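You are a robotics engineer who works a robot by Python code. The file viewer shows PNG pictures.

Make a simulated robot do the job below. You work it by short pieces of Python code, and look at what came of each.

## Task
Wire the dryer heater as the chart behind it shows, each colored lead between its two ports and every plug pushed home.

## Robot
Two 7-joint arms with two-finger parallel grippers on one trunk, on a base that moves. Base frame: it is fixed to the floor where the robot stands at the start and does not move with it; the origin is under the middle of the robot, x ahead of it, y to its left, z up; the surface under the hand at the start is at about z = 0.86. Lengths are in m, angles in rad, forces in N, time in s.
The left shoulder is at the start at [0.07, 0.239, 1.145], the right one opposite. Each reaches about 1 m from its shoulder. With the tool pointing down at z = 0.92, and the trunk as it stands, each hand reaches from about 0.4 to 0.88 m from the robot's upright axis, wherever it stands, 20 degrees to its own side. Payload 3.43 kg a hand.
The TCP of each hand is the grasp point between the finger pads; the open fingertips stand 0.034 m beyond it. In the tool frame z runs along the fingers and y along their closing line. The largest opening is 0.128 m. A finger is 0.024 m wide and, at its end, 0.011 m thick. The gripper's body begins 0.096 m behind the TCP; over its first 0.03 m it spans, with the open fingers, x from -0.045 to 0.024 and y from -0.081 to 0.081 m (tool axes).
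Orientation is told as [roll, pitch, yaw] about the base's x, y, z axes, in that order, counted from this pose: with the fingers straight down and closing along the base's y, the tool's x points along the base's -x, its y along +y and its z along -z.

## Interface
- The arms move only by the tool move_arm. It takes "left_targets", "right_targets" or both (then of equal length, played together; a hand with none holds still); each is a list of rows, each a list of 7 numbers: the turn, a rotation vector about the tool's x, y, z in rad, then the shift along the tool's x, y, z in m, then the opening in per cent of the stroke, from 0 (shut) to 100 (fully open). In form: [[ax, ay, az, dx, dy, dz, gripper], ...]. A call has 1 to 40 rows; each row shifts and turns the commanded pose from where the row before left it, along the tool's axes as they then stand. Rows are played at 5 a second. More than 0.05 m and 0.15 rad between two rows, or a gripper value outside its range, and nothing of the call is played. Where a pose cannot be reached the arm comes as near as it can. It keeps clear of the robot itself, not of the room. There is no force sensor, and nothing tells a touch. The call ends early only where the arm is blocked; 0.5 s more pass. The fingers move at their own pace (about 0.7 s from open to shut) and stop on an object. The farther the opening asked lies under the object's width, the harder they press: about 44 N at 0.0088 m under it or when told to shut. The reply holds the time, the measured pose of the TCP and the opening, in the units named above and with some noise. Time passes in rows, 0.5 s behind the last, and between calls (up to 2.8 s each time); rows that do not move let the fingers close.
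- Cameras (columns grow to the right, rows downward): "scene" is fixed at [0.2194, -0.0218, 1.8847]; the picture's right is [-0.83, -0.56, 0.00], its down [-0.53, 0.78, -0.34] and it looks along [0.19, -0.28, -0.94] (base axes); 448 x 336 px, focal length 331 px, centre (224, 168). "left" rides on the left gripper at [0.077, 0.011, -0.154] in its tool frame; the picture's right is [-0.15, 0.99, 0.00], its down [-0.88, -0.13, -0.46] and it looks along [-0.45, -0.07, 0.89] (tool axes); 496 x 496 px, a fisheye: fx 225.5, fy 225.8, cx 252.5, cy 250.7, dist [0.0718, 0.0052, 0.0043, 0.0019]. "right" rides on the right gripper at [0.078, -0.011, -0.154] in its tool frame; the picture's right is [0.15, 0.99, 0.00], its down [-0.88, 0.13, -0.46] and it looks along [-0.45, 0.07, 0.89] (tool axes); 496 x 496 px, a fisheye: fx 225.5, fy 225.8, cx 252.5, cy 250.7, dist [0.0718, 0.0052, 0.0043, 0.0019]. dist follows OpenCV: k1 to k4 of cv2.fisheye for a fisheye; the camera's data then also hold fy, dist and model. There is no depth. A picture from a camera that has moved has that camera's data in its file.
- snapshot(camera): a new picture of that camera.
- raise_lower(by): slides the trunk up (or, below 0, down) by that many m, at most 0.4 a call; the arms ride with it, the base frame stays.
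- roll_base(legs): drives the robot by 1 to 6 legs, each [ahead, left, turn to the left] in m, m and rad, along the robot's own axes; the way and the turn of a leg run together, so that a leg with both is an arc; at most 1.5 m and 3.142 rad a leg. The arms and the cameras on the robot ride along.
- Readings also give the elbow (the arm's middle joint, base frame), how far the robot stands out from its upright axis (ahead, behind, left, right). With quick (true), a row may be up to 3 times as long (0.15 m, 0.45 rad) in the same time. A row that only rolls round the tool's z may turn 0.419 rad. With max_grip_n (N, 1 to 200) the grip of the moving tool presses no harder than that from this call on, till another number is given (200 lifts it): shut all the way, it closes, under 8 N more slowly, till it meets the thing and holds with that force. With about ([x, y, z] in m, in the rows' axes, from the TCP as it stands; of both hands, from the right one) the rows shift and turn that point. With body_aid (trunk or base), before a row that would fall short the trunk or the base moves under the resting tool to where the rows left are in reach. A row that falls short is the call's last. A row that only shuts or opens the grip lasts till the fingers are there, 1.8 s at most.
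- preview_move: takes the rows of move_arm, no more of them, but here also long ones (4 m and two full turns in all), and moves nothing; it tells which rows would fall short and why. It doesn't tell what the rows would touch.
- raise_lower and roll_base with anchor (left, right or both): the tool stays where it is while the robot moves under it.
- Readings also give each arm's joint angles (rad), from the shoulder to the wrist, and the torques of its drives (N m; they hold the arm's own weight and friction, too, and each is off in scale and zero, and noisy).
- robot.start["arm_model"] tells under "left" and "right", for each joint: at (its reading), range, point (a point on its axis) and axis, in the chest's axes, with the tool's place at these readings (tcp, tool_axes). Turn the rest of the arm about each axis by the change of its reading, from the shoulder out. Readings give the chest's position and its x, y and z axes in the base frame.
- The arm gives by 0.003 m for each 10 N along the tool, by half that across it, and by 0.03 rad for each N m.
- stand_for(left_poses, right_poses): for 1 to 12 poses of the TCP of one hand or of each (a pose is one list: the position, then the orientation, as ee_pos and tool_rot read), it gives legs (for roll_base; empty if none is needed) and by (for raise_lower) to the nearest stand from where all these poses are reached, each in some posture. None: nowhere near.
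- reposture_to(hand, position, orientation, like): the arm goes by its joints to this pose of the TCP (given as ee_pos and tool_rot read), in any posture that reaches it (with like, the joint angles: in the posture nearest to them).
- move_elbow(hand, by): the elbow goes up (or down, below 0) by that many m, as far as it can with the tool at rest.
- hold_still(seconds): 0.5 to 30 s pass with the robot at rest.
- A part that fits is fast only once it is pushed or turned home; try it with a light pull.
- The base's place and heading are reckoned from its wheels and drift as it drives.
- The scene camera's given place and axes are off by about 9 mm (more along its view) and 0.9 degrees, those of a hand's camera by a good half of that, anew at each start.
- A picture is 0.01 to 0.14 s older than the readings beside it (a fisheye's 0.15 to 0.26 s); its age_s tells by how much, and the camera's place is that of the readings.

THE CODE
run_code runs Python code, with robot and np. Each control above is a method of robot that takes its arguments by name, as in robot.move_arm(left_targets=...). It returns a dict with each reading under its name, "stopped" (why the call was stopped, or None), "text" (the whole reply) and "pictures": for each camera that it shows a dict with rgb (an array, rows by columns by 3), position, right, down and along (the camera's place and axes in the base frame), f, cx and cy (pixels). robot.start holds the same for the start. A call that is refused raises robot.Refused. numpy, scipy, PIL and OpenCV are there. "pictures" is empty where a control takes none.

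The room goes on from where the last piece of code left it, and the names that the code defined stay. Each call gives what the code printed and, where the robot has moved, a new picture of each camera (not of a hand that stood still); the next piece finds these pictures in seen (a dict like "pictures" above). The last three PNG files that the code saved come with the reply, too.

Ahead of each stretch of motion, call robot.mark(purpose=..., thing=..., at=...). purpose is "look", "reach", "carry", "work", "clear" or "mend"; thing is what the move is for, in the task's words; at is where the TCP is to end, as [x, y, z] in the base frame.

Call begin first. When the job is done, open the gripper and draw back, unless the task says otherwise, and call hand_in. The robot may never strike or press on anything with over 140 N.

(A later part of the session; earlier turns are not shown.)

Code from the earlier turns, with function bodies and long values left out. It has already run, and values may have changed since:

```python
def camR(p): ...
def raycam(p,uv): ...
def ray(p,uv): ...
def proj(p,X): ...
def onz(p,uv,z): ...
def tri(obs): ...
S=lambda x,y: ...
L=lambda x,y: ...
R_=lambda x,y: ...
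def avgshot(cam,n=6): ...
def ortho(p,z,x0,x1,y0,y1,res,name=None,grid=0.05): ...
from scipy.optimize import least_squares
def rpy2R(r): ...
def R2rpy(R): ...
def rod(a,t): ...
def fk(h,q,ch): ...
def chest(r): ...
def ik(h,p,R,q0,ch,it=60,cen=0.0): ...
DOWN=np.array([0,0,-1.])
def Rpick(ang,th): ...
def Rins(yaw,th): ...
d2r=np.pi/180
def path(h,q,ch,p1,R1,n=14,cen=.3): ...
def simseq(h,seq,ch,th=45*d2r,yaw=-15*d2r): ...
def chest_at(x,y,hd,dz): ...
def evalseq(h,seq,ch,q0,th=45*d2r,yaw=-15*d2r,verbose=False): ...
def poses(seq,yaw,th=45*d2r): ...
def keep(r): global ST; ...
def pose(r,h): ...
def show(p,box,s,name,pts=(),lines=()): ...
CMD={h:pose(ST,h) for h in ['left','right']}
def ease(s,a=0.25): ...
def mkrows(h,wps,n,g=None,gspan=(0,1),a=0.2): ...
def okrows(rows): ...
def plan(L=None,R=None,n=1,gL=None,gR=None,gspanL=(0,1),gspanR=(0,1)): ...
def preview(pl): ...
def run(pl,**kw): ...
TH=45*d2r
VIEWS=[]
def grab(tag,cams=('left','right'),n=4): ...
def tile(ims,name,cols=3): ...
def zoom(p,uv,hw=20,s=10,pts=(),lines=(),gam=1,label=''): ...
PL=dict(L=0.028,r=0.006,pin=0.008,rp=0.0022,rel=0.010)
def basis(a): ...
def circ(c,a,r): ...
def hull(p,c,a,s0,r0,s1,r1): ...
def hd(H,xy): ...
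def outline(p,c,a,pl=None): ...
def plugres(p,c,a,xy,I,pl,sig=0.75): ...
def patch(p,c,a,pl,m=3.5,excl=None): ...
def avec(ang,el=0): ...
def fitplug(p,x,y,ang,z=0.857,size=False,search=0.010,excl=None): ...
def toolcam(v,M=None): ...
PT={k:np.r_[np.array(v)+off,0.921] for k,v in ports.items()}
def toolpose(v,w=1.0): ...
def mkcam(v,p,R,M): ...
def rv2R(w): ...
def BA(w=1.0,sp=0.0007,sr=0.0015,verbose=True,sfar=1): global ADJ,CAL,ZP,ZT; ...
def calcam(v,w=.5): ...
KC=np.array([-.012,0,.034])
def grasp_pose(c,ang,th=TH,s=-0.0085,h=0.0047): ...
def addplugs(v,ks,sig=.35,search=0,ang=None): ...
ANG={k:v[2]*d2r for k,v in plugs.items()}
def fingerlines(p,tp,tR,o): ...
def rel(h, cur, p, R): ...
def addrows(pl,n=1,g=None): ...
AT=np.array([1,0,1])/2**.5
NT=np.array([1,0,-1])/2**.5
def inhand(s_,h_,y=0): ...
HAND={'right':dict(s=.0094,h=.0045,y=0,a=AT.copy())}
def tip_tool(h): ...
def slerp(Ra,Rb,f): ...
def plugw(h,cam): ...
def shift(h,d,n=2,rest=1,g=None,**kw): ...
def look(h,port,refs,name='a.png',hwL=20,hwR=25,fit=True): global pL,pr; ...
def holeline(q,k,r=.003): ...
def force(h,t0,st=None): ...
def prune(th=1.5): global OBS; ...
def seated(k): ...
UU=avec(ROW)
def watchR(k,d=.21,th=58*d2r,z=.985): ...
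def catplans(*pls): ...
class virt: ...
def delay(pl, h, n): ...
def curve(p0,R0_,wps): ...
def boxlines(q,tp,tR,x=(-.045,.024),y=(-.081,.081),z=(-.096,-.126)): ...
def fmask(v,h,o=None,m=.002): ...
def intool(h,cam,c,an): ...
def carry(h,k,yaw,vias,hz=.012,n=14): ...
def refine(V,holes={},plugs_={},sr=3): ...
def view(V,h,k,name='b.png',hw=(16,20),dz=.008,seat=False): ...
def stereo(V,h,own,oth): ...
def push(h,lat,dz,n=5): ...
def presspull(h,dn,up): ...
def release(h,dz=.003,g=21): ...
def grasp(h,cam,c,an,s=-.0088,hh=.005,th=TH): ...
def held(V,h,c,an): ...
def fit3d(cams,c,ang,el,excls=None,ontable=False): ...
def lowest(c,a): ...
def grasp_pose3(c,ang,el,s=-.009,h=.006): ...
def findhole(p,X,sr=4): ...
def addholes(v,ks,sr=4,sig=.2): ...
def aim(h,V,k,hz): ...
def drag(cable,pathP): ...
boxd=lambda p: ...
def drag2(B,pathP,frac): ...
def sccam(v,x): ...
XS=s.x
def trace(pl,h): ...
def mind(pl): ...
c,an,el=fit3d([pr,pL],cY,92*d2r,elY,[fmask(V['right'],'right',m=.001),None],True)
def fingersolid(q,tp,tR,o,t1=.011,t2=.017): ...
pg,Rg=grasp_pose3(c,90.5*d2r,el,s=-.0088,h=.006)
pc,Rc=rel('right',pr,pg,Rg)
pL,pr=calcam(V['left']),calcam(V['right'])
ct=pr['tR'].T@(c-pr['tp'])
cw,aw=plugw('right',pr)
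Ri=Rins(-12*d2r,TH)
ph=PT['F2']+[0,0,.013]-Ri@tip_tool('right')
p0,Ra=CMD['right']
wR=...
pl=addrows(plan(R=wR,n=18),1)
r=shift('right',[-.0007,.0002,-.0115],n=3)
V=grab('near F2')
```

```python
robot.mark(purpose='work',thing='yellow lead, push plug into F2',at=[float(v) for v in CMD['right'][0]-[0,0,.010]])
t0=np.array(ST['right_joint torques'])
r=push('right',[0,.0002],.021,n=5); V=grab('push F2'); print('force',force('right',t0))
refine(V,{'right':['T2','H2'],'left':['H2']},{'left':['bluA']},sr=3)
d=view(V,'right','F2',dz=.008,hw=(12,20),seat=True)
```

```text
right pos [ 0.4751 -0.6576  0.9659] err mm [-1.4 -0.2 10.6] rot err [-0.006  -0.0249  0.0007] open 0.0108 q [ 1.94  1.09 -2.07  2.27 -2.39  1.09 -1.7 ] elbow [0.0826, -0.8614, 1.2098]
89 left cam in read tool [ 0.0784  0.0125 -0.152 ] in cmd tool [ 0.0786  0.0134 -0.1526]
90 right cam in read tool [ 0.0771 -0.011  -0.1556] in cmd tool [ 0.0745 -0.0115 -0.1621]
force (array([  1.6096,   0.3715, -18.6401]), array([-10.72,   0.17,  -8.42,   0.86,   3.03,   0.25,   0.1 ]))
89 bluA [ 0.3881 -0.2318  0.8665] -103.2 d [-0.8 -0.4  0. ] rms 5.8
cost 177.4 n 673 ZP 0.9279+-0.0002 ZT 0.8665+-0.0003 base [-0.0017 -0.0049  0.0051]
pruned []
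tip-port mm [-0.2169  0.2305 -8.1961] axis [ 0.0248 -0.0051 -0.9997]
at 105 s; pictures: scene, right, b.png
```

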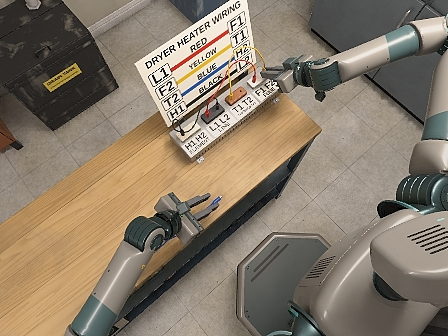

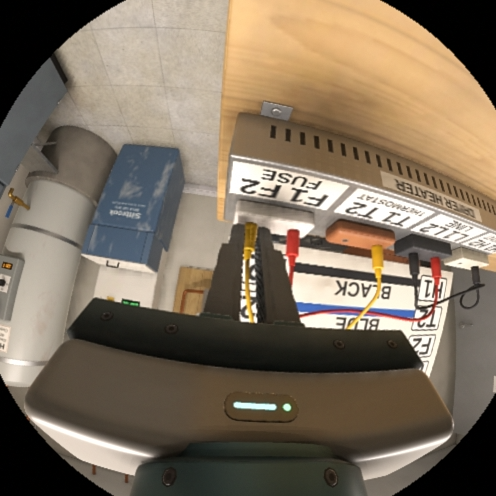

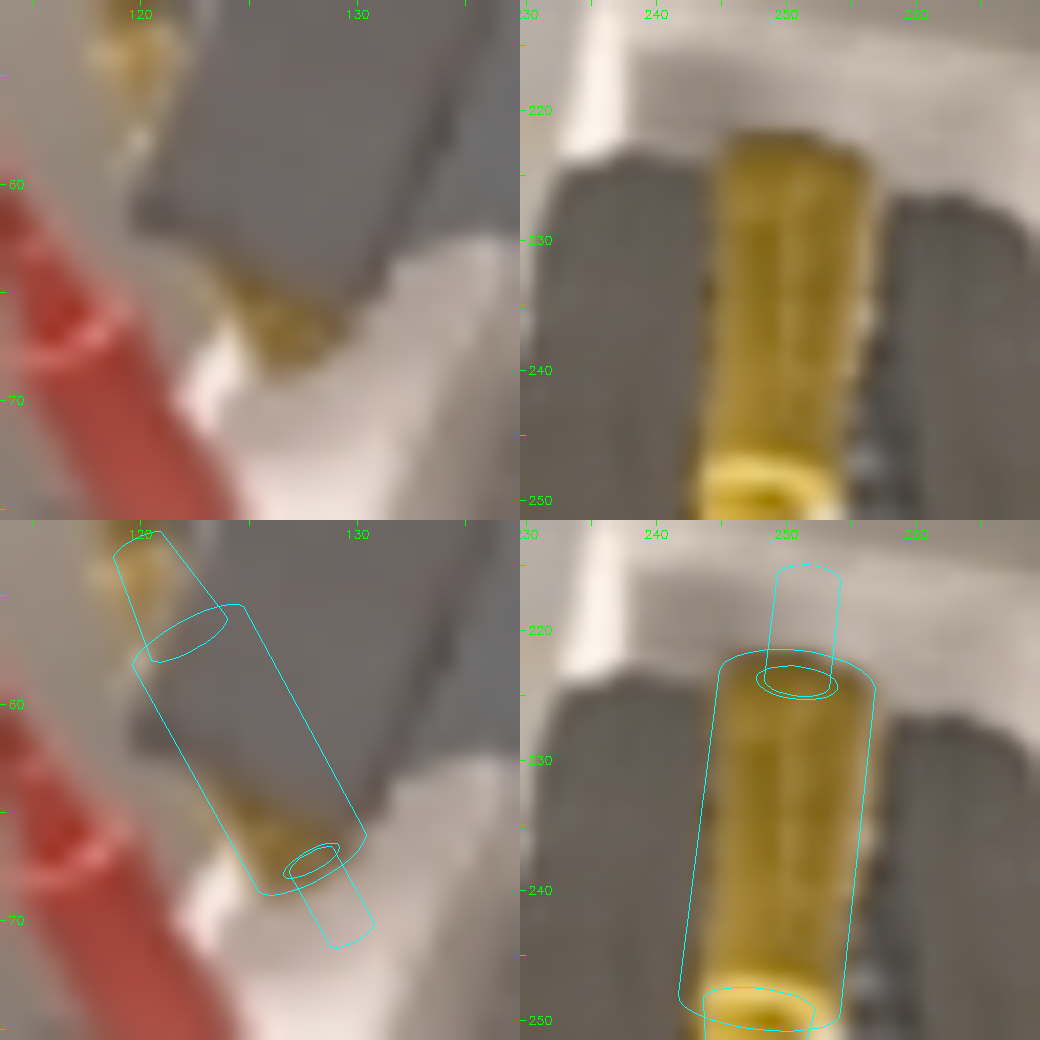

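```python
r=presspull('right',.003,.0168); V=grab('pull F2'); print('force',force('right',t0))
def seatobs(v,ks):
    p=calcam(v)
    for k in ks:
        w=np.zeros(2); xy,I=patch(p,seated(k),DOWN,PL); B=camR(p); d=seated(k)-p['position']; d/=np.linalg.norm(d); e1=np.cross(d,DOWN); e1/=np.linalg.norm(e1)
        f=lambda w:plugres(p,seated(k)+e1*w[0]/1e3-DOWN*w[1]/1e3,DOWN,xy,I,PL)
        jac=lambda w:np.stack([(f(w+e*.1)-f(w-e*.1))/.2 for e in np.eye(2)],1)
        s=least_squares(f,w,jac,max_nfev=15); print(v['i'],k,'side %.2f up %.2f mm'%tuple(s.x))
refine(V,{'right':['T2','H2'],'left':['H2']},{'left':['bluA']},sr=3)
d=view(V,'right','F2',dz=.008,hw=(12,20),seat=True)
seatobs(V['right'],['F1','T1','L2','L1','H1'])
pr=calcam(V['right']); show(pr,(225,180,496,340),5,'a.png',lines=sum([outline(pr,seated(k),DOWN)[:1] for k in ['F2','F1','T1','L2','L1','H1']],[]))
```

```text
right pos [ 0.4766 -0.6578  0.9658] err mm [ 0.1 -0.4 -3.3] rot err [0.0056 0.0023 0.0054] open 0.0108 q [ 1.95  1.1  -2.06  2.26 -2.33  1.09 -1.74] elbow [0.0821, -0.8646, 1.2085]
91 left cam in read tool [ 0.0771  0.0133 -0.1521] in cmd tool [ 0.0773  0.0104 -0.1526]
92 right cam in read tool [ 0.0763 -0.0123 -0.156 ] in cmd tool [ 0.078  -0.0138 -0.1537]
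force (array([-1.57  , -2.4698,  3.5163]), array([ 2.47,  1.83,  0.97, -1.36, -0.46,  0.65, -0.09]))
91 bluA [ 0.3897 -0.2316  0.8665] -103.4 d [ 0.8 -0.2  0. ] rms 5.6
cost 178.9 n 681 ZP 0.9279+-0.0002 ZT 0.8665+-0.0002 base [-0.0017 -0.0049  0.0051]
pruned []
tip-port mm [ 0.0925  0.3762 -8.503 ] axis [-0.0042  0.0048 -1.    ]
92 F1 side -0.09 up 0.14 mm
92 T1 side -0.76 up 0.43 mm
92 L2 side -1.14 up -0.43 mm
92 L1 side -1.09 up 0.57 mm
92 H1 side -0.15 up 0.53 mm
at 106 s; pictures: scene, b.png, a.png
```

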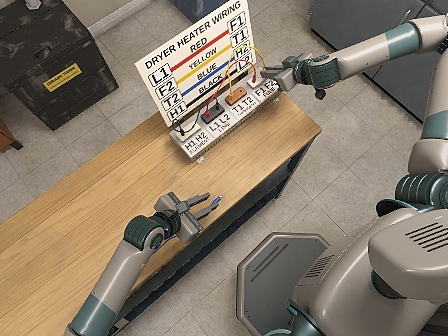

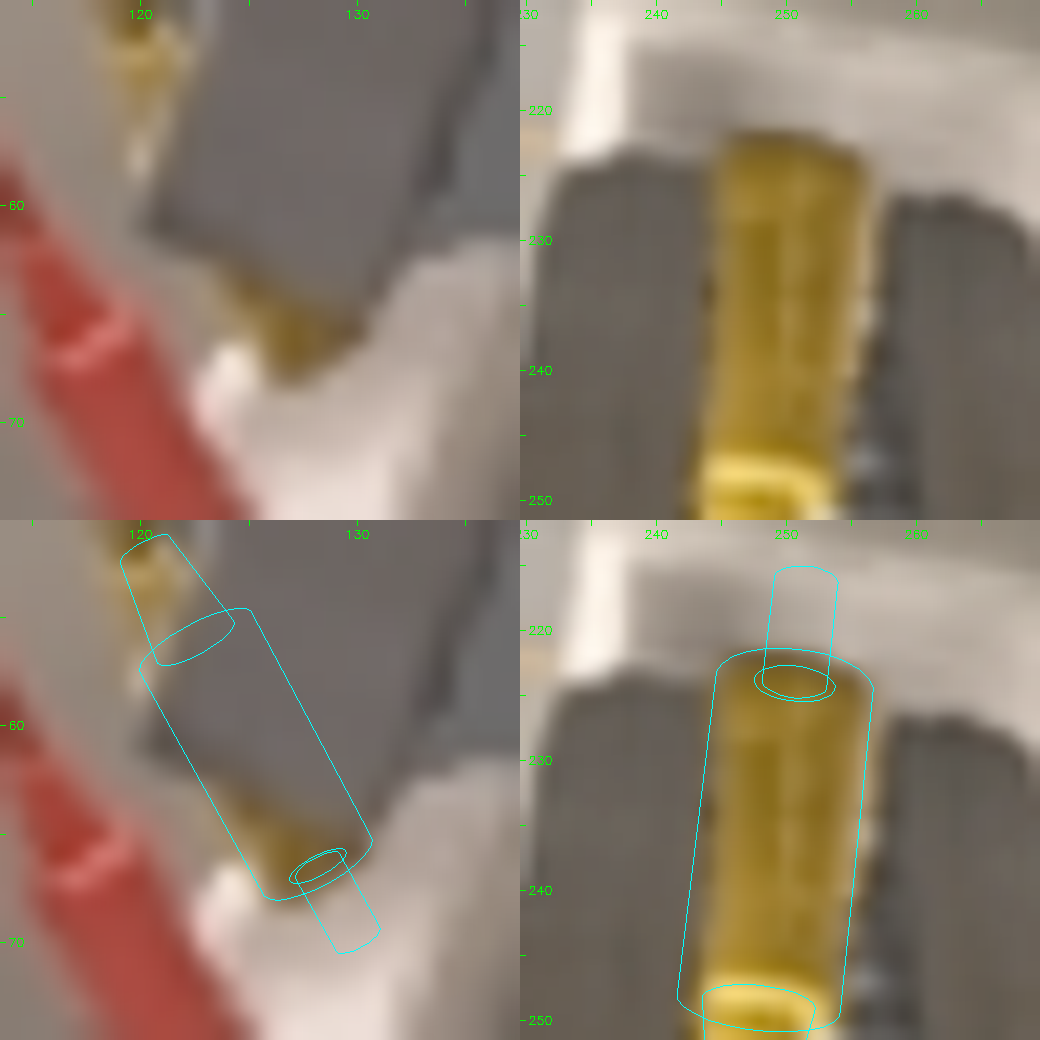

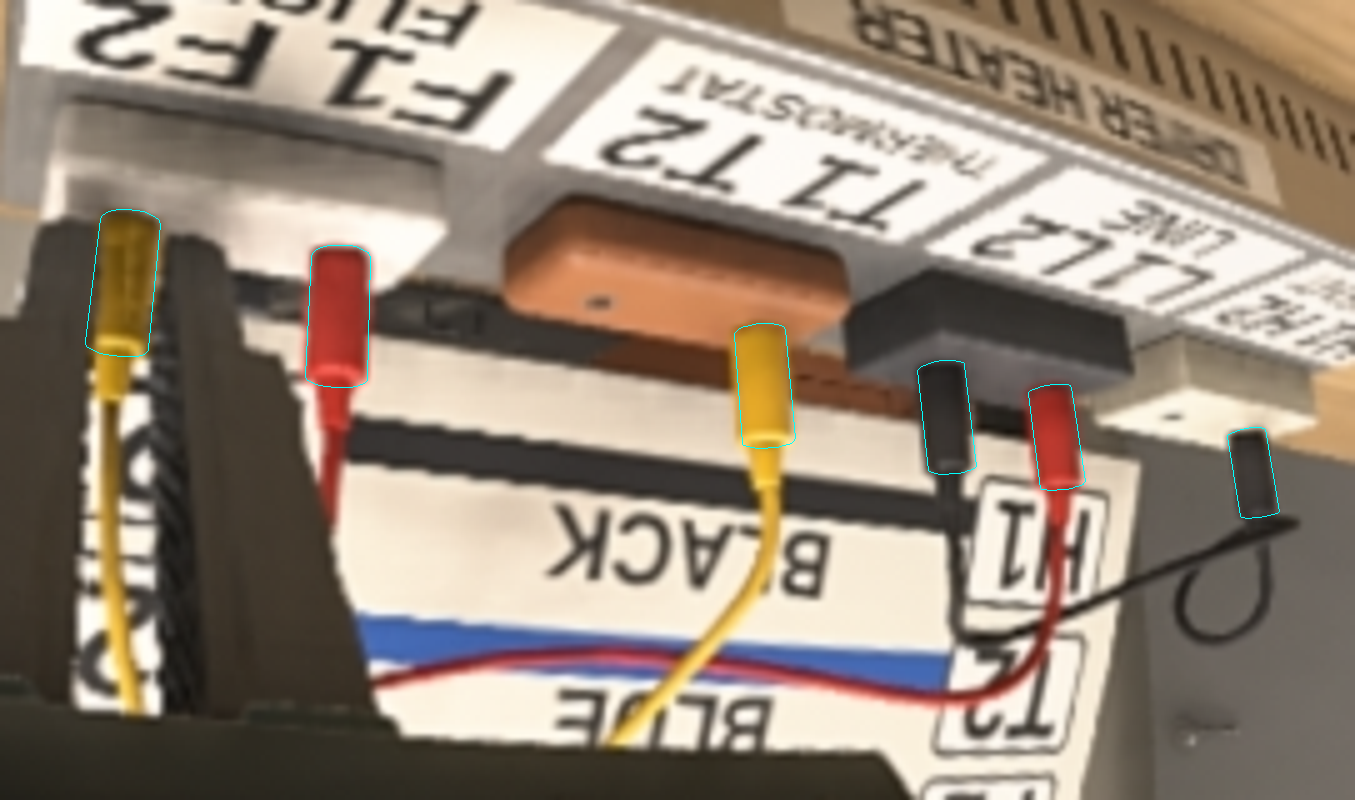

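```python
V.update(grab('scene F2',('scene',))); sc=sccam(V['scene'],XS)
def hl(q,k='H2'):
    ax=np.array([PT[k]+[0,0,z] for z in np.arange(0,.081,.02)]); return dict(lines=[proj(q,ax)],pts=list(proj(q,ax)))
qs=[(calcam(VIEWS[91]),45),(calcam(VIEWS[84]),50),(calcam(VIEWS[78]),45),(calcam(VIEWS[70]),45),(sc,22),(calcam(VIEWS[69]),25)]
ims=[]
for q,w in qs:
    uv=np.clip(proj(q,PT['H2']+[0,0,.035]),w,496-w); ims.append(zoom(q,uv,w,230/w,gam=.8,label=str(q['i']),**hl(q)))
tile(ims,'a.png',3)
```

```text
at 106 s; pictures: a.png
```

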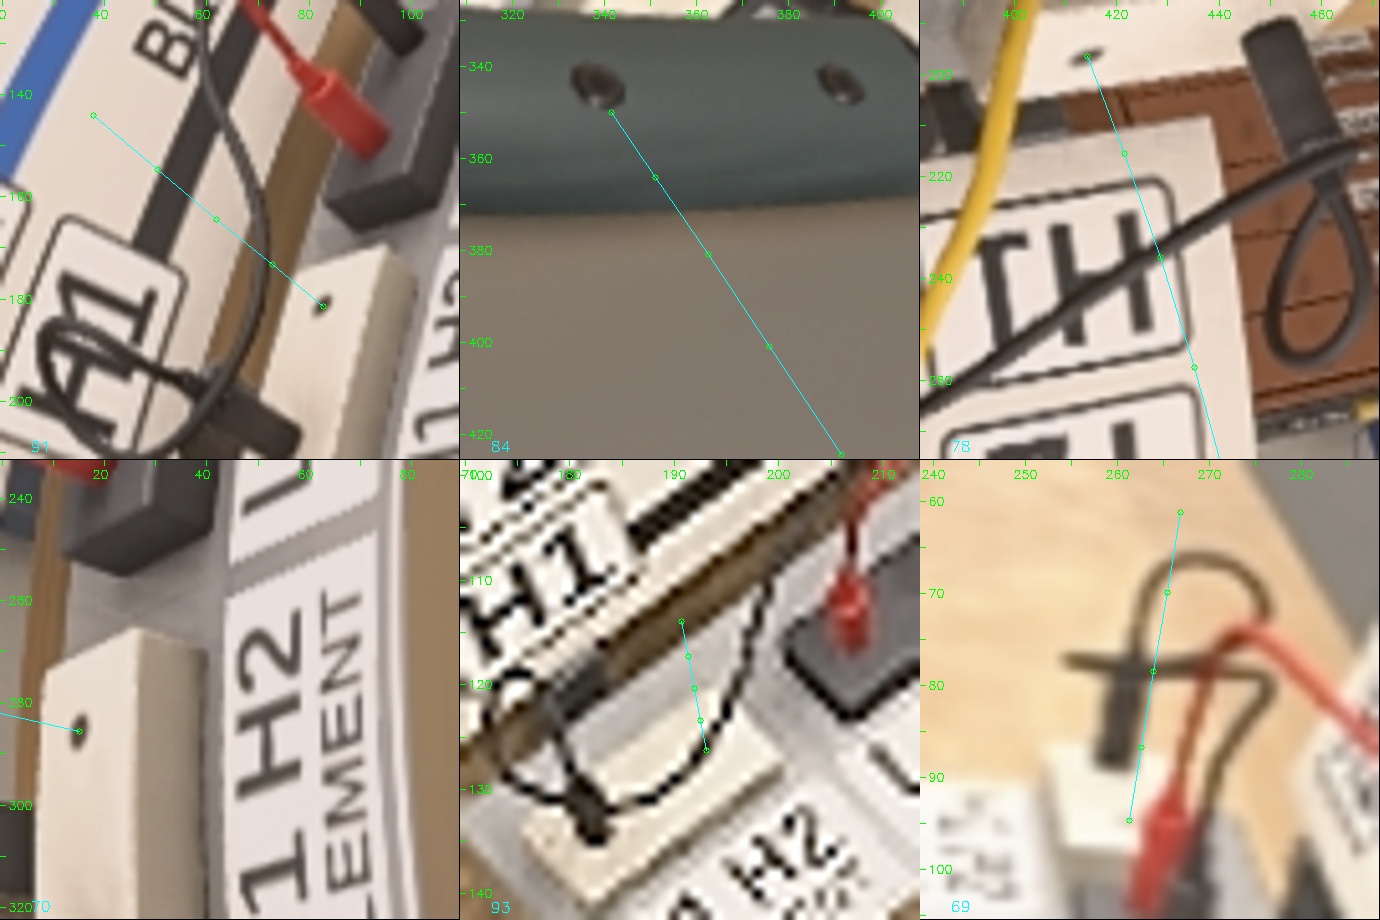

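```python
pL=calcam(V['left']); c,an,_,rms=fitplug(pL,*PT['bluA'][:2],ANG['bluA'],z=ZT,search=0,excl=fmask(V['left'],'left')); print(c,an/d2r)
pg,Rg=grasp_pose(c,an,TH,s=-.009,h=.0048); pc,Rc=rel('left',pL,pg,Rg)
with virt() as vv:
    a=vv.add(release('right',.003)); p0,Ra=CMD['right']
    wR=[(p0-.045*Ra[:,2],Ra),(np.array([.42,-.79,1.01]),Rins(6*d2r,50*d2r))]
    b=vv.add(plan(L=[(pc+[0,0.003,.02],Rc),(pc,Rc)],R=wR,n=7))
pl=addrows(addrows(addrows(catplans(a,b),1),1,{'left':0}),1); r=preview(pl)
if 'every row' in r['text']:
    robot.mark(purpose='reach',thing='blue lead, first plug (right hand lets go at F2)',at=[float(v) for v in pg])
    r=run(pl); V=grab('grasp bluA')
    refine(V,{'right':['T2','H2'],'left':['H2']},{},sr=3)
    held(V,'left',c,an); seatobs(V['right'],['F2','F1','T1','L2','L1','H1'])
```

```text
[ 0.3891 -0.2312  0.8665] -103.40880337922246
12 rows: every row is in reach
right pos [ 0.4206 -0.7901  1.0114] err mm [ 0.6 -0.1  1.4] rot err [ 0.0081 -0.0041 -0.0033] open 0.0267 q [ 2.13  1.45 -2.05  2.01 -1.66  0.93 -2.85] elbow [-0.0631, -0.8868, 1.1764]
left pos [ 0.3941 -0.2074  0.8929] err mm [ 0.3 -0.7 -1.7] rot err [ 0.0016  0.0005 -0.0041] open 0.0104 q [ 1.27  0.98 -1.46  2.27 -1.48  0.83 -0.45] elbow [0.3695, 0.2885, 1.0712]
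94 left cam in read tool [ 0.0793  0.012  -0.1543] in cmd tool [ 0.0787  0.0112 -0.1526]
95 right cam in read tool [ 0.0786 -0.0133 -0.1557] in cmd tool [ 0.0781 -0.0134 -0.1559]
cost 181.6 n 687 ZP 0.9280+-0.0002 ZT 0.8665+-0.0002 base [-0.0016 -0.0049  0.0051]
pruned []
[ 0.3881 -0.2306  0.8665] -102.44038503106916
s 8.2 h 5.0 y 0.0 a [ 0.7101 -0.0226  0.7037]
95 F2 side -0.07 up 1.56 mm
95 F1 side 0.45 up 1.01 mm
95 T1 side -0.20 up 1.66 mm
95 L2 side -0.85 up -1.27 mm
95 L1 side -0.37 up 1.19 mm
95 H1 side -0.19 up 0.99 mm
at 110 s; pictures: scene, right, left, b.png
```

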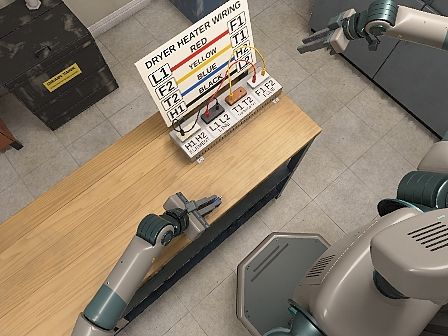

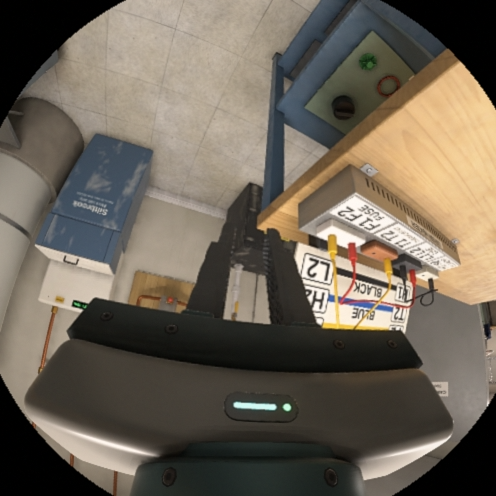

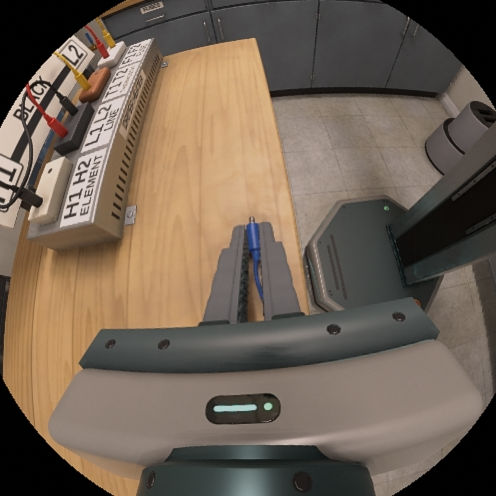

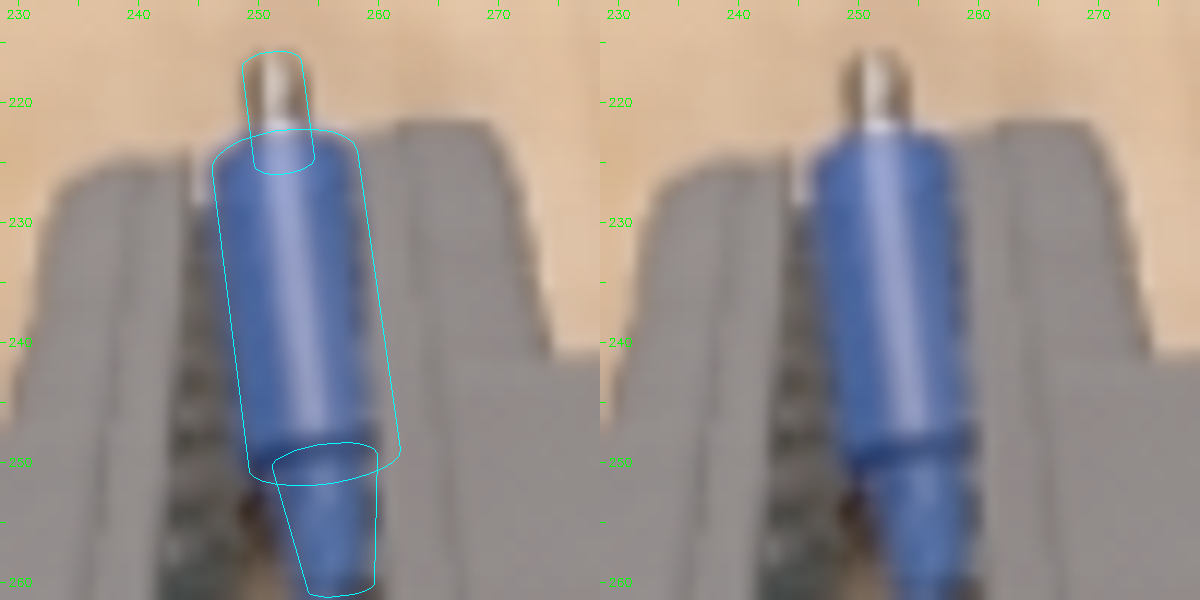

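```python
HAND['left'].update(s=.0081,h=.0053,y=0.)
Ri=Rins(-17*d2r,TH); ph=PT['H2']+[0,0,.007]-Ri@tip_tool('left'); pf=ph-.036*UU; p0,Ra=CMD['left']
wL=[(p0+[0.004,-.025,.04],slerp(Ra,Ri,.08)),(np.array([.445,-.31,.985]),slerp(Ra,Ri,.6)),(pf-.03*UU+[0,0,.006],slerp(Ra,Ri,.95)),(pf,Ri)]
pl=addrows(plan(L=wL,n=16),1); r=preview(pl)
print(np.array([np.r_[P_+R__@tip_tool('left'),boxd(P_+R__@tip_tool('left'))] for P_,R__ in zip(pl['left'][1],pl['left'][2])])[6:])
if 'every row' in r['text']:
    robot.mark(purpose='carry',thing='blue lead, plug to port H2',at=[float(v) for v in ph-[0,0,.016]])
    r=run(pl); V=grab('front H2')
    refine(V,{'left':['T2'],'right':['T2']},{},sr=3)
    d=view(V,'left','H2',dz=.02,hw=(26,52))
```

```text
20 rows: every row is in reach
[[ 0.402  -0.2982  0.9237 -0.1165]
 [ 0.4096 -0.305   0.9285 -0.1074]
 [ 0.4182 -0.3109  0.9321 -0.0977]
 [ 0.4275 -0.3163  0.9344 -0.0873]
 [ 0.4374 -0.3216  0.9356 -0.0764]
 [ 0.4477 -0.3272  0.9357 -0.065 ]
 [ 0.4576 -0.3325  0.9355 -0.0541]
 [ 0.467  -0.3373  0.9358 -0.0438]
 [ 0.4773 -0.3422  0.9365 -0.0326]
 [ 0.49   -0.3477  0.9376 -0.0189]
 [ 0.5048 -0.3538  0.939  -0.003 ]
 [ 0.5216 -0.3591  0.9387  0.0145]
 [ 0.5378 -0.3624  0.9359  0.0311]
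 [ 0.5432 -0.3636  0.9351  0.0366]]
left pos [ 0.5186 -0.356   0.9786] err mm [ 1.4 -0.4 -1.1] rot err [-0.0006  0.0027 -0.0057] open 0.0104 q [ 1.84  0.25 -1.86  2.13 -2.24  1.45 -1.23] elbow [0.4692, -0.0034, 1.2524]
96 left cam in read tool [ 0.0788  0.0096 -0.1549] in cmd tool [ 0.0781  0.0107 -0.1532]
97 right cam in read tool [ 0.078  -0.0122 -0.156 ] in cmd tool [ 0.0784 -0.013  -0.1554]
cost 182.7 n 691 ZP 0.9280+-0.0002 ZT 0.8666+-0.0002 base [-0.0016 -0.0049  0.0051]
pruned []
tip-port mm [-34.069    8.5581   6.385 ] axis [-0.0008 -0.0004 -1.    ]
at 114 s; pictures: scene, left, b.png
```

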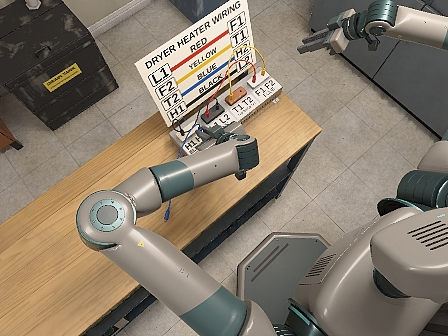

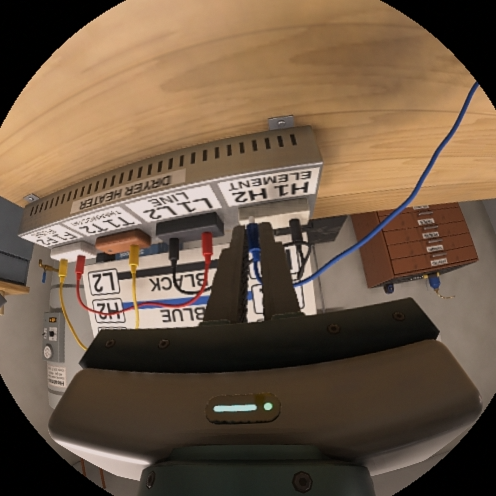

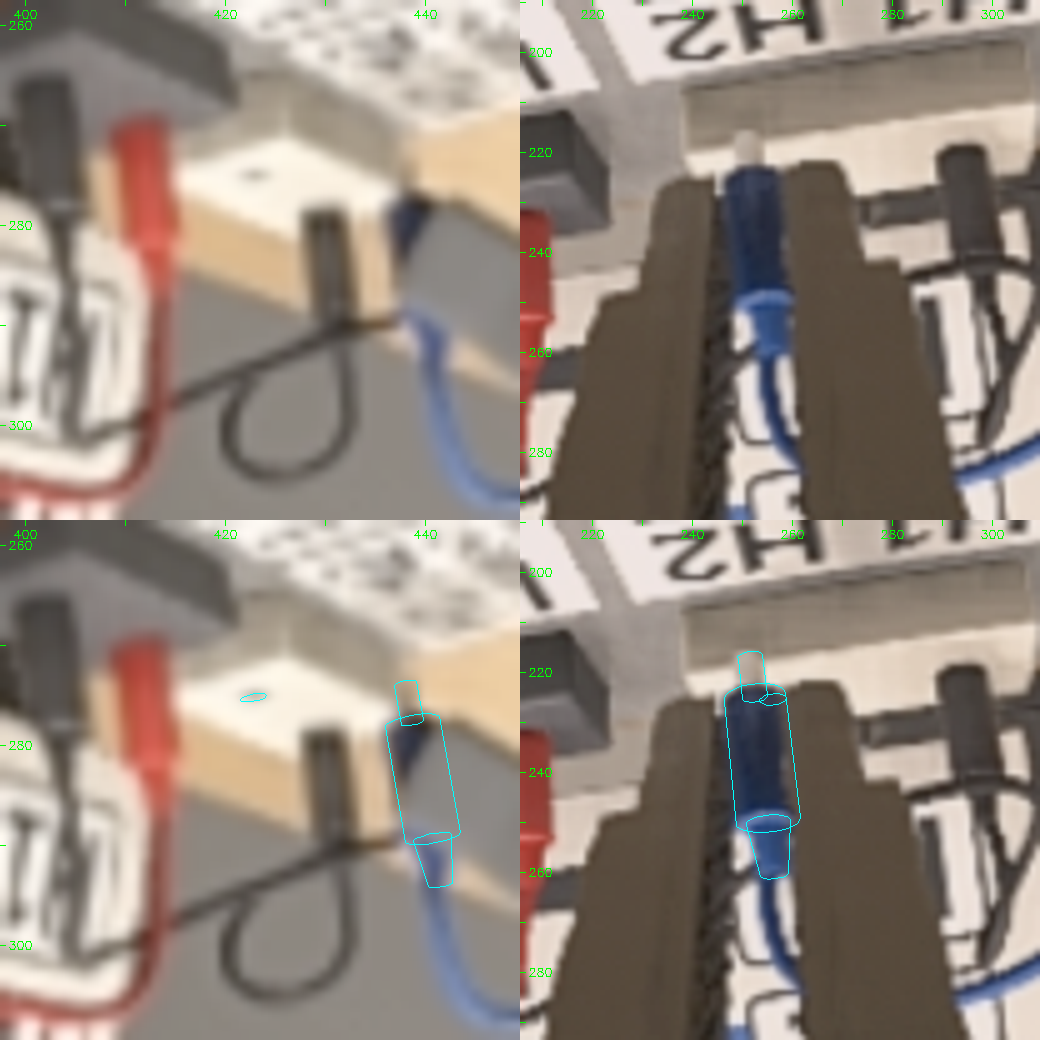

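```python
pc,Rc=aim('left',V,'H2',.0045); print(pc-CMD['left'][0])
r=run(addrows(plan(L=[(pc,Rc)],n=6),1)); V=grab('near H2')
def addseated(v,ks,sig=.3):
    p=calcam(v)
    for k in ks:
        w=np.zeros(2); d=seated(k)-p['position']; d/=np.linalg.norm(d); e1=np.cross(d,DOWN); e1/=np.linalg.norm(e1)
        for it in range(2):
            c0=seated(k)+e1*w[0]/1e3-DOWN*w[1]/1e3; xy,I=patch(p,c0,DOWN,PL)
            f=lambda u:plugres(p,c0+e1*u[0]/1e3-DOWN*u[1]/1e3,DOWN,xy,I,PL)
            jac=lambda u:np.stack([(f(u+e*.1)-f(u-e*.1))/.2 for e in np.eye(2)],1)
            w=w+least_squares(f,np.zeros(2),jac,max_nfev=15).x
        print(v['i'],k,'side %.2f up %.2f'%tuple(w))
refine(V,{'left':['T2','H2'],'right':['T2']},{},sr=3); addseated(V['left'],['H1','L1','L2','T1'])
d=view(V,'left','H2',dz=.004,hw=(13,16))
pL,pr=calcam(V['left']),calcam(V['right']); tile([zoom(pL,(255,250),60,5.5,gam=.7),zoom(pr,(420,285),30,11,gam=.7)],'a.png',2)
```

```text
[ 0.0341 -0.0086 -0.0019]
left pos [ 0.5511 -0.3646  0.9761] err mm [-0.1 -0.4 -1.7] rot err [ 0.0001  0.0004 -0.0023] open 0.0104 q [ 1.83  0.26 -1.87  2.03 -2.24  1.39 -1.31] elbow [0.4677, 0.0018, 1.2452]
98 left cam in read tool [ 0.077   0.0111 -0.1535] in cmd tool [ 0.0781  0.011  -0.1523]
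99 right cam in read tool [ 0.078  -0.0122 -0.156 ] in cmd tool [ 0.0783 -0.0129 -0.1553]
cost 185.2 n 697 ZP 0.9281+-0.0002 ZT 0.8666+-0.0002 base [-0.0015 -0.0049  0.0051]
pruned []
98 H1 side -0.42 up 0.34
98 L1 side -0.12 up 0.79
98 L2 side 0.27 up -0.47
98 T1 side 0.53 up 0.17
tip-port mm [-1.9932  0.2817  3.3581] axis [-0.001   0.0005 -1.    ]
at 116 s; pictures: scene, left, b.png, a.png
```

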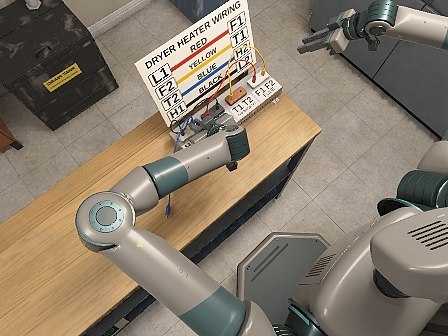

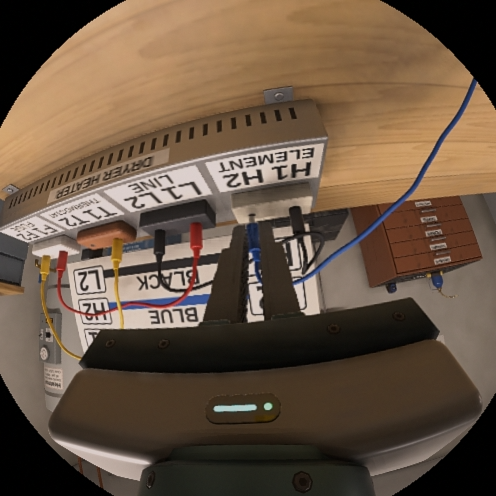

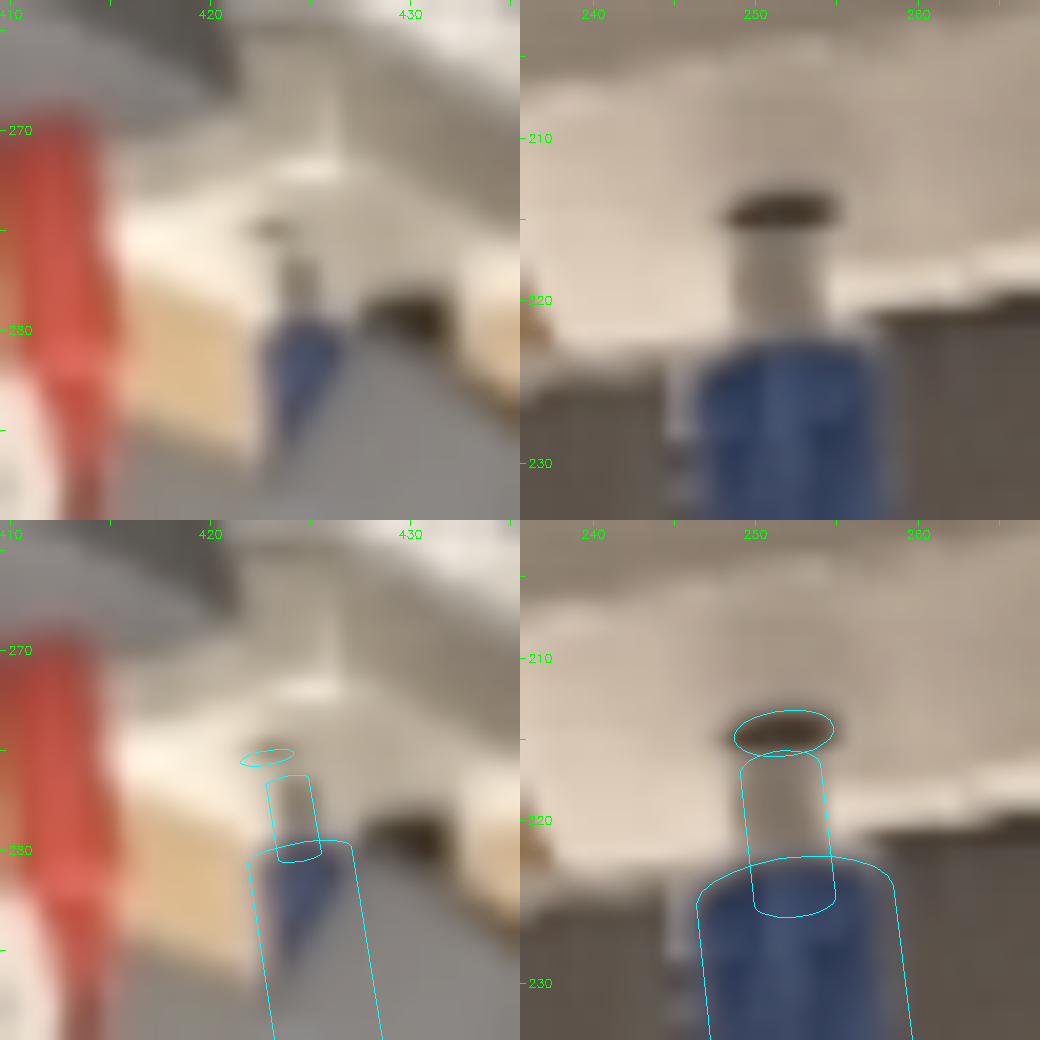

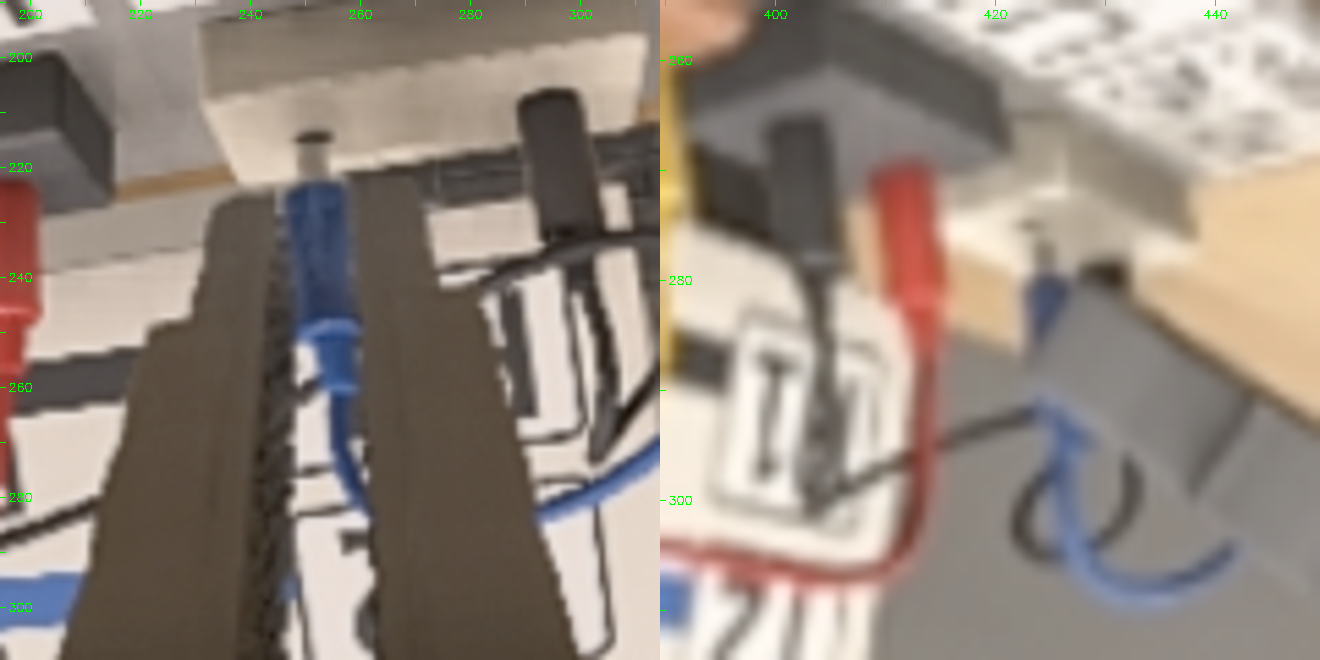

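```python
HAND['left'].update(y=-.0002)
r=shift('left',[.0021,-.0001,-.0025],n=2); V=grab('mouth H2')
refine(V,{'left':['T2'],'right':['T2']},{},sr=3); addseated(V['left'],['H1','L1','L2','T1'])
d=view(V,'left','H2',dz=.004,hw=(10,16))
```

```text
left pos [ 0.5545 -0.3643  0.9745] err mm [ 1.2 -0.  -0.8] rot err [ 0.0004  0.0013 -0.0063] open 0.0104 q [ 1.83  0.26 -1.87  2.02 -2.24  1.38 -1.31] elbow [0.4673, 0.0031, 1.2443]
100 left cam in read tool [ 0.0781  0.0105 -0.1542] in cmd tool [ 0.0777  0.0118 -0.1528]
101 right cam in read tool [ 0.078  -0.0122 -0.156 ] in cmd tool [ 0.0784 -0.013  -0.1554]
cost 186.1 n 701 ZP 0.9281+-0.0002 ZT 0.8666+-0.0002 base [-0.0015 -0.0049  0.0051]
pruned []
100 H1 side 0.27 up -0.04
100 L1 side 0.14 up 0.63
100 L2 side 0.32 up -0.58
100 T1 side 0.30 up 0.33
tip-port mm [2.3229 0.2218 2.0897] axis [-0.0002  0.0001 -1.    ]
at 117 s; pictures: scene, left, b.png
```

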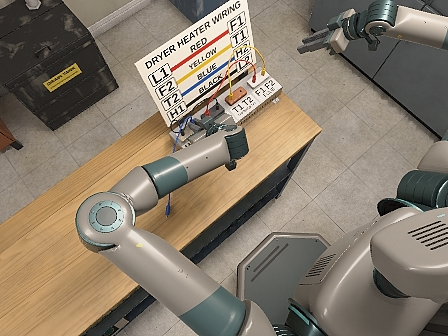

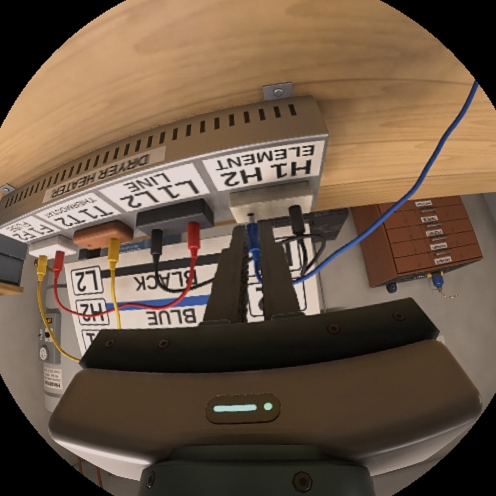

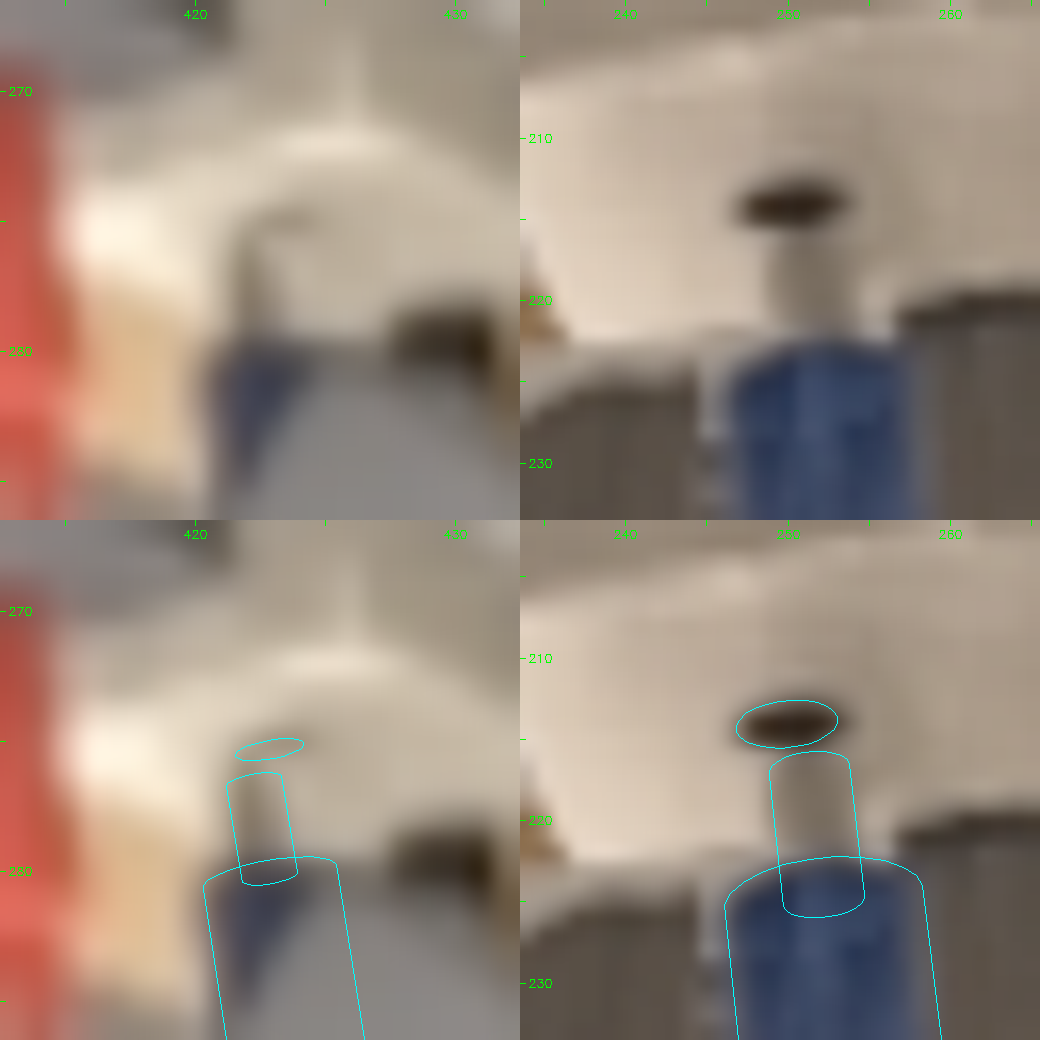

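```python
robot.mark(purpose='work',thing='blue lead, push plug into H2',at=[float(v) for v in CMD['left'][0]-[.002,0,.011]])
t0=np.array(ST['left_joint torques'])
p0,Ra=CMD['left']
with virt() as vv:
    a=vv.add(plan(L=[(p0+[-.0019,-.0002,-.0005],Ra)],n=1)); b=vv.add(plan(L=[(p0+[-.0019,-.0002,-.0055],Ra)],n=2))
r=run(addrows(catplans(a,b),1)); V=grab('in H2'); print('force',force('left',t0))
refine(V,{'left':['T2'],'right':['T2']},{},sr=3); addseated(V['left'],['H1','L1','L2','T1'])
d=view(V,'left','H2',dz=.004,hw=(10,16))
```

```text
left pos [ 0.5524 -0.3641  0.9717] err mm [1.  0.4 1.9] rot err [ 0.0007 -0.005  -0.0032] open 0.0104 q [ 1.82  0.26 -1.88  2.03 -2.26  1.39 -1.3 ] elbow [0.4699, -0.0002, 1.2385]
102 left cam in read tool [ 0.0794  0.0102 -0.1535] in cmd tool [ 0.0782  0.0113 -0.1539]
103 right cam in read tool [ 0.0781 -0.0121 -0.1561] in cmd tool [ 0.0785 -0.0126 -0.1555]
force (array([-0.0204, -1.4781, -3.7989]), array([-2.31, -0.2 , -0.96,  0.6 ,  0.51, -0.59, -0.01]))
cost 187.7 n 705 ZP 0.9281+-0.0002 ZT 0.8666+-0.0002 base [-0.0015 -0.0049  0.005 ]
pruned []
102 H1 side 0.22 up 0.34
102 L1 side 0.26 up 0.72
102 L2 side 0.54 up -0.47
102 T1 side 0.62 up 0.03
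tip-port mm [ 0.6689  0.3338 -0.8687] axis [ 0.0057  0.0011 -1.    ]
at 118 s; pictures: scene, left, b.png
```

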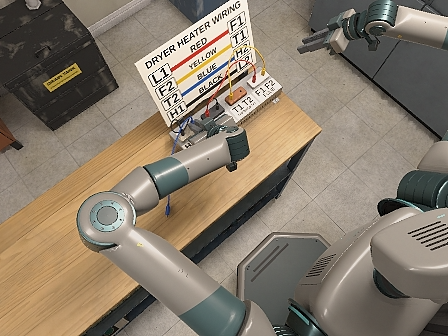

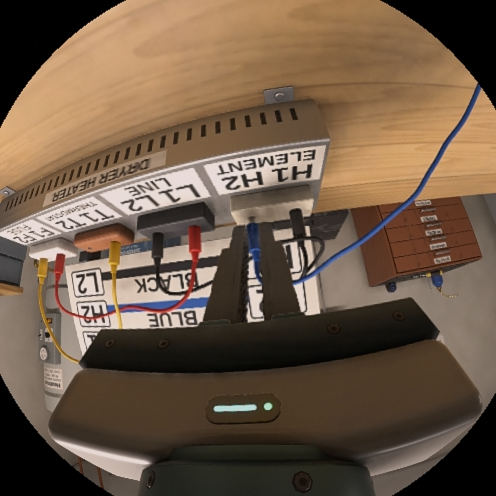

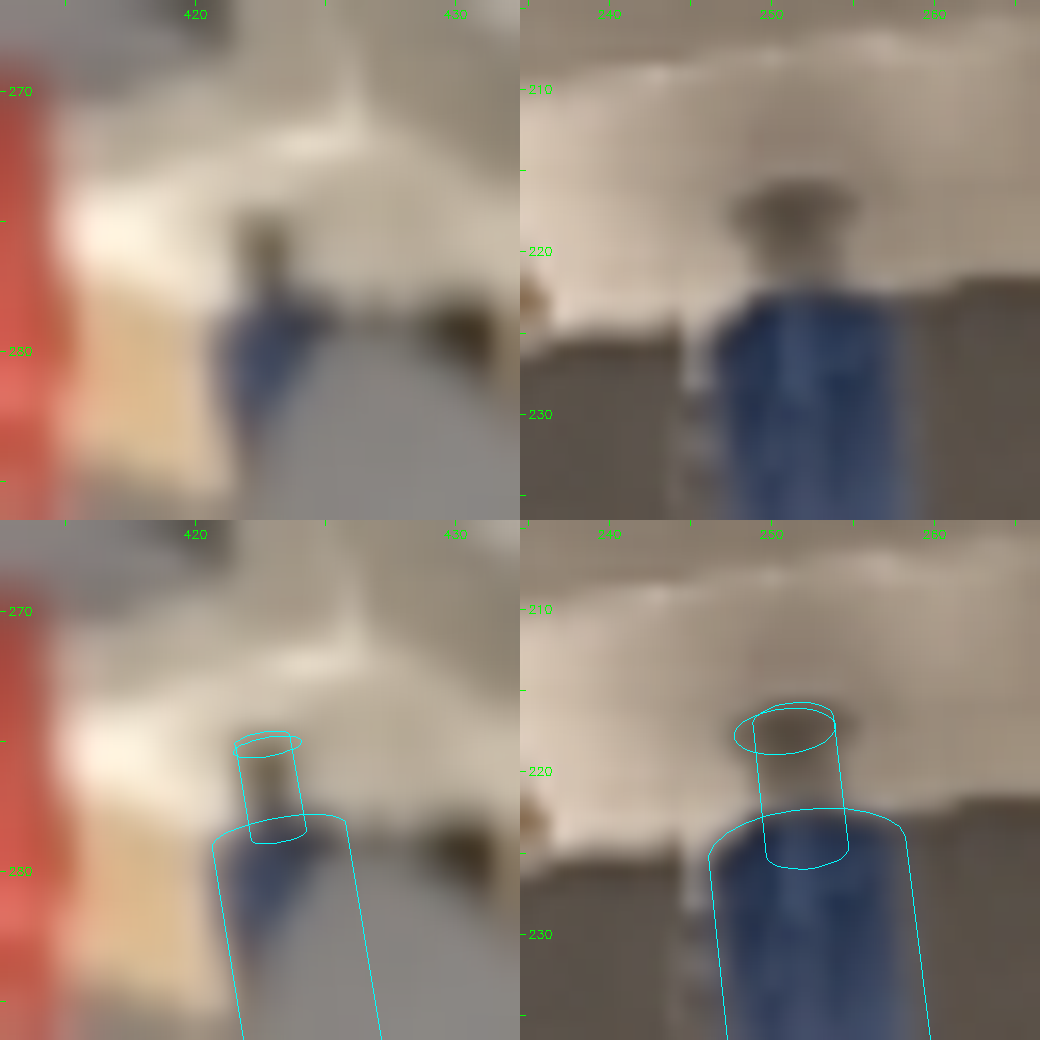

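```python
r=shift('left',[0,0,-.017],n=5); V=grab('push H2'); print('force',force('left',t0))
refine(V,{'left':['T2'],'right':['T2']},{},sr=3); addseated(V['left'],['H1','L1','L2','T1'])
d=view(V,'left','H2',dz=.008,hw=(12,20),seat=True)
```

```text
left pos [ 0.5518 -0.3633  0.9627] err mm [0.4 1.2 9.9] rot err [-0.0041 -0.0276  0.002 ] open 0.0104 q [ 1.8   0.25 -1.89  2.03 -2.31  1.4  -1.28] elbow [0.4711, -0.0016, 1.233]
104 left cam in read tool [ 0.0777  0.0104 -0.1534] in cmd tool [ 0.075   0.011  -0.1582]
105 right cam in read tool [ 0.0767 -0.0121 -0.1551] in cmd tool [ 0.0788 -0.0129 -0.1563]
force (array([ -0.5256,  -3.5345, -22.0505]), array([-13.53,  -2.21,  -7.65,   3.32,   3.71,  -2.24,   0.1 ]))
cost 188.0 n 709 ZP 0.9281+-0.0002 ZT 0.8666+-0.0002 base [-0.0015 -0.0049  0.005 ]
pruned []
104 H1 side 0.63 up 0.64
104 L1 side 0.79 up 0.66
104 L2 side 1.05 up -0.39
104 T1 side 1.09 up 0.52
tip-port mm [ 1.1229  0.5515 -8.7559] axis [ 0.0286 -0.0053 -0.9996]
at 119 s; pictures: scene, left, b.png
```

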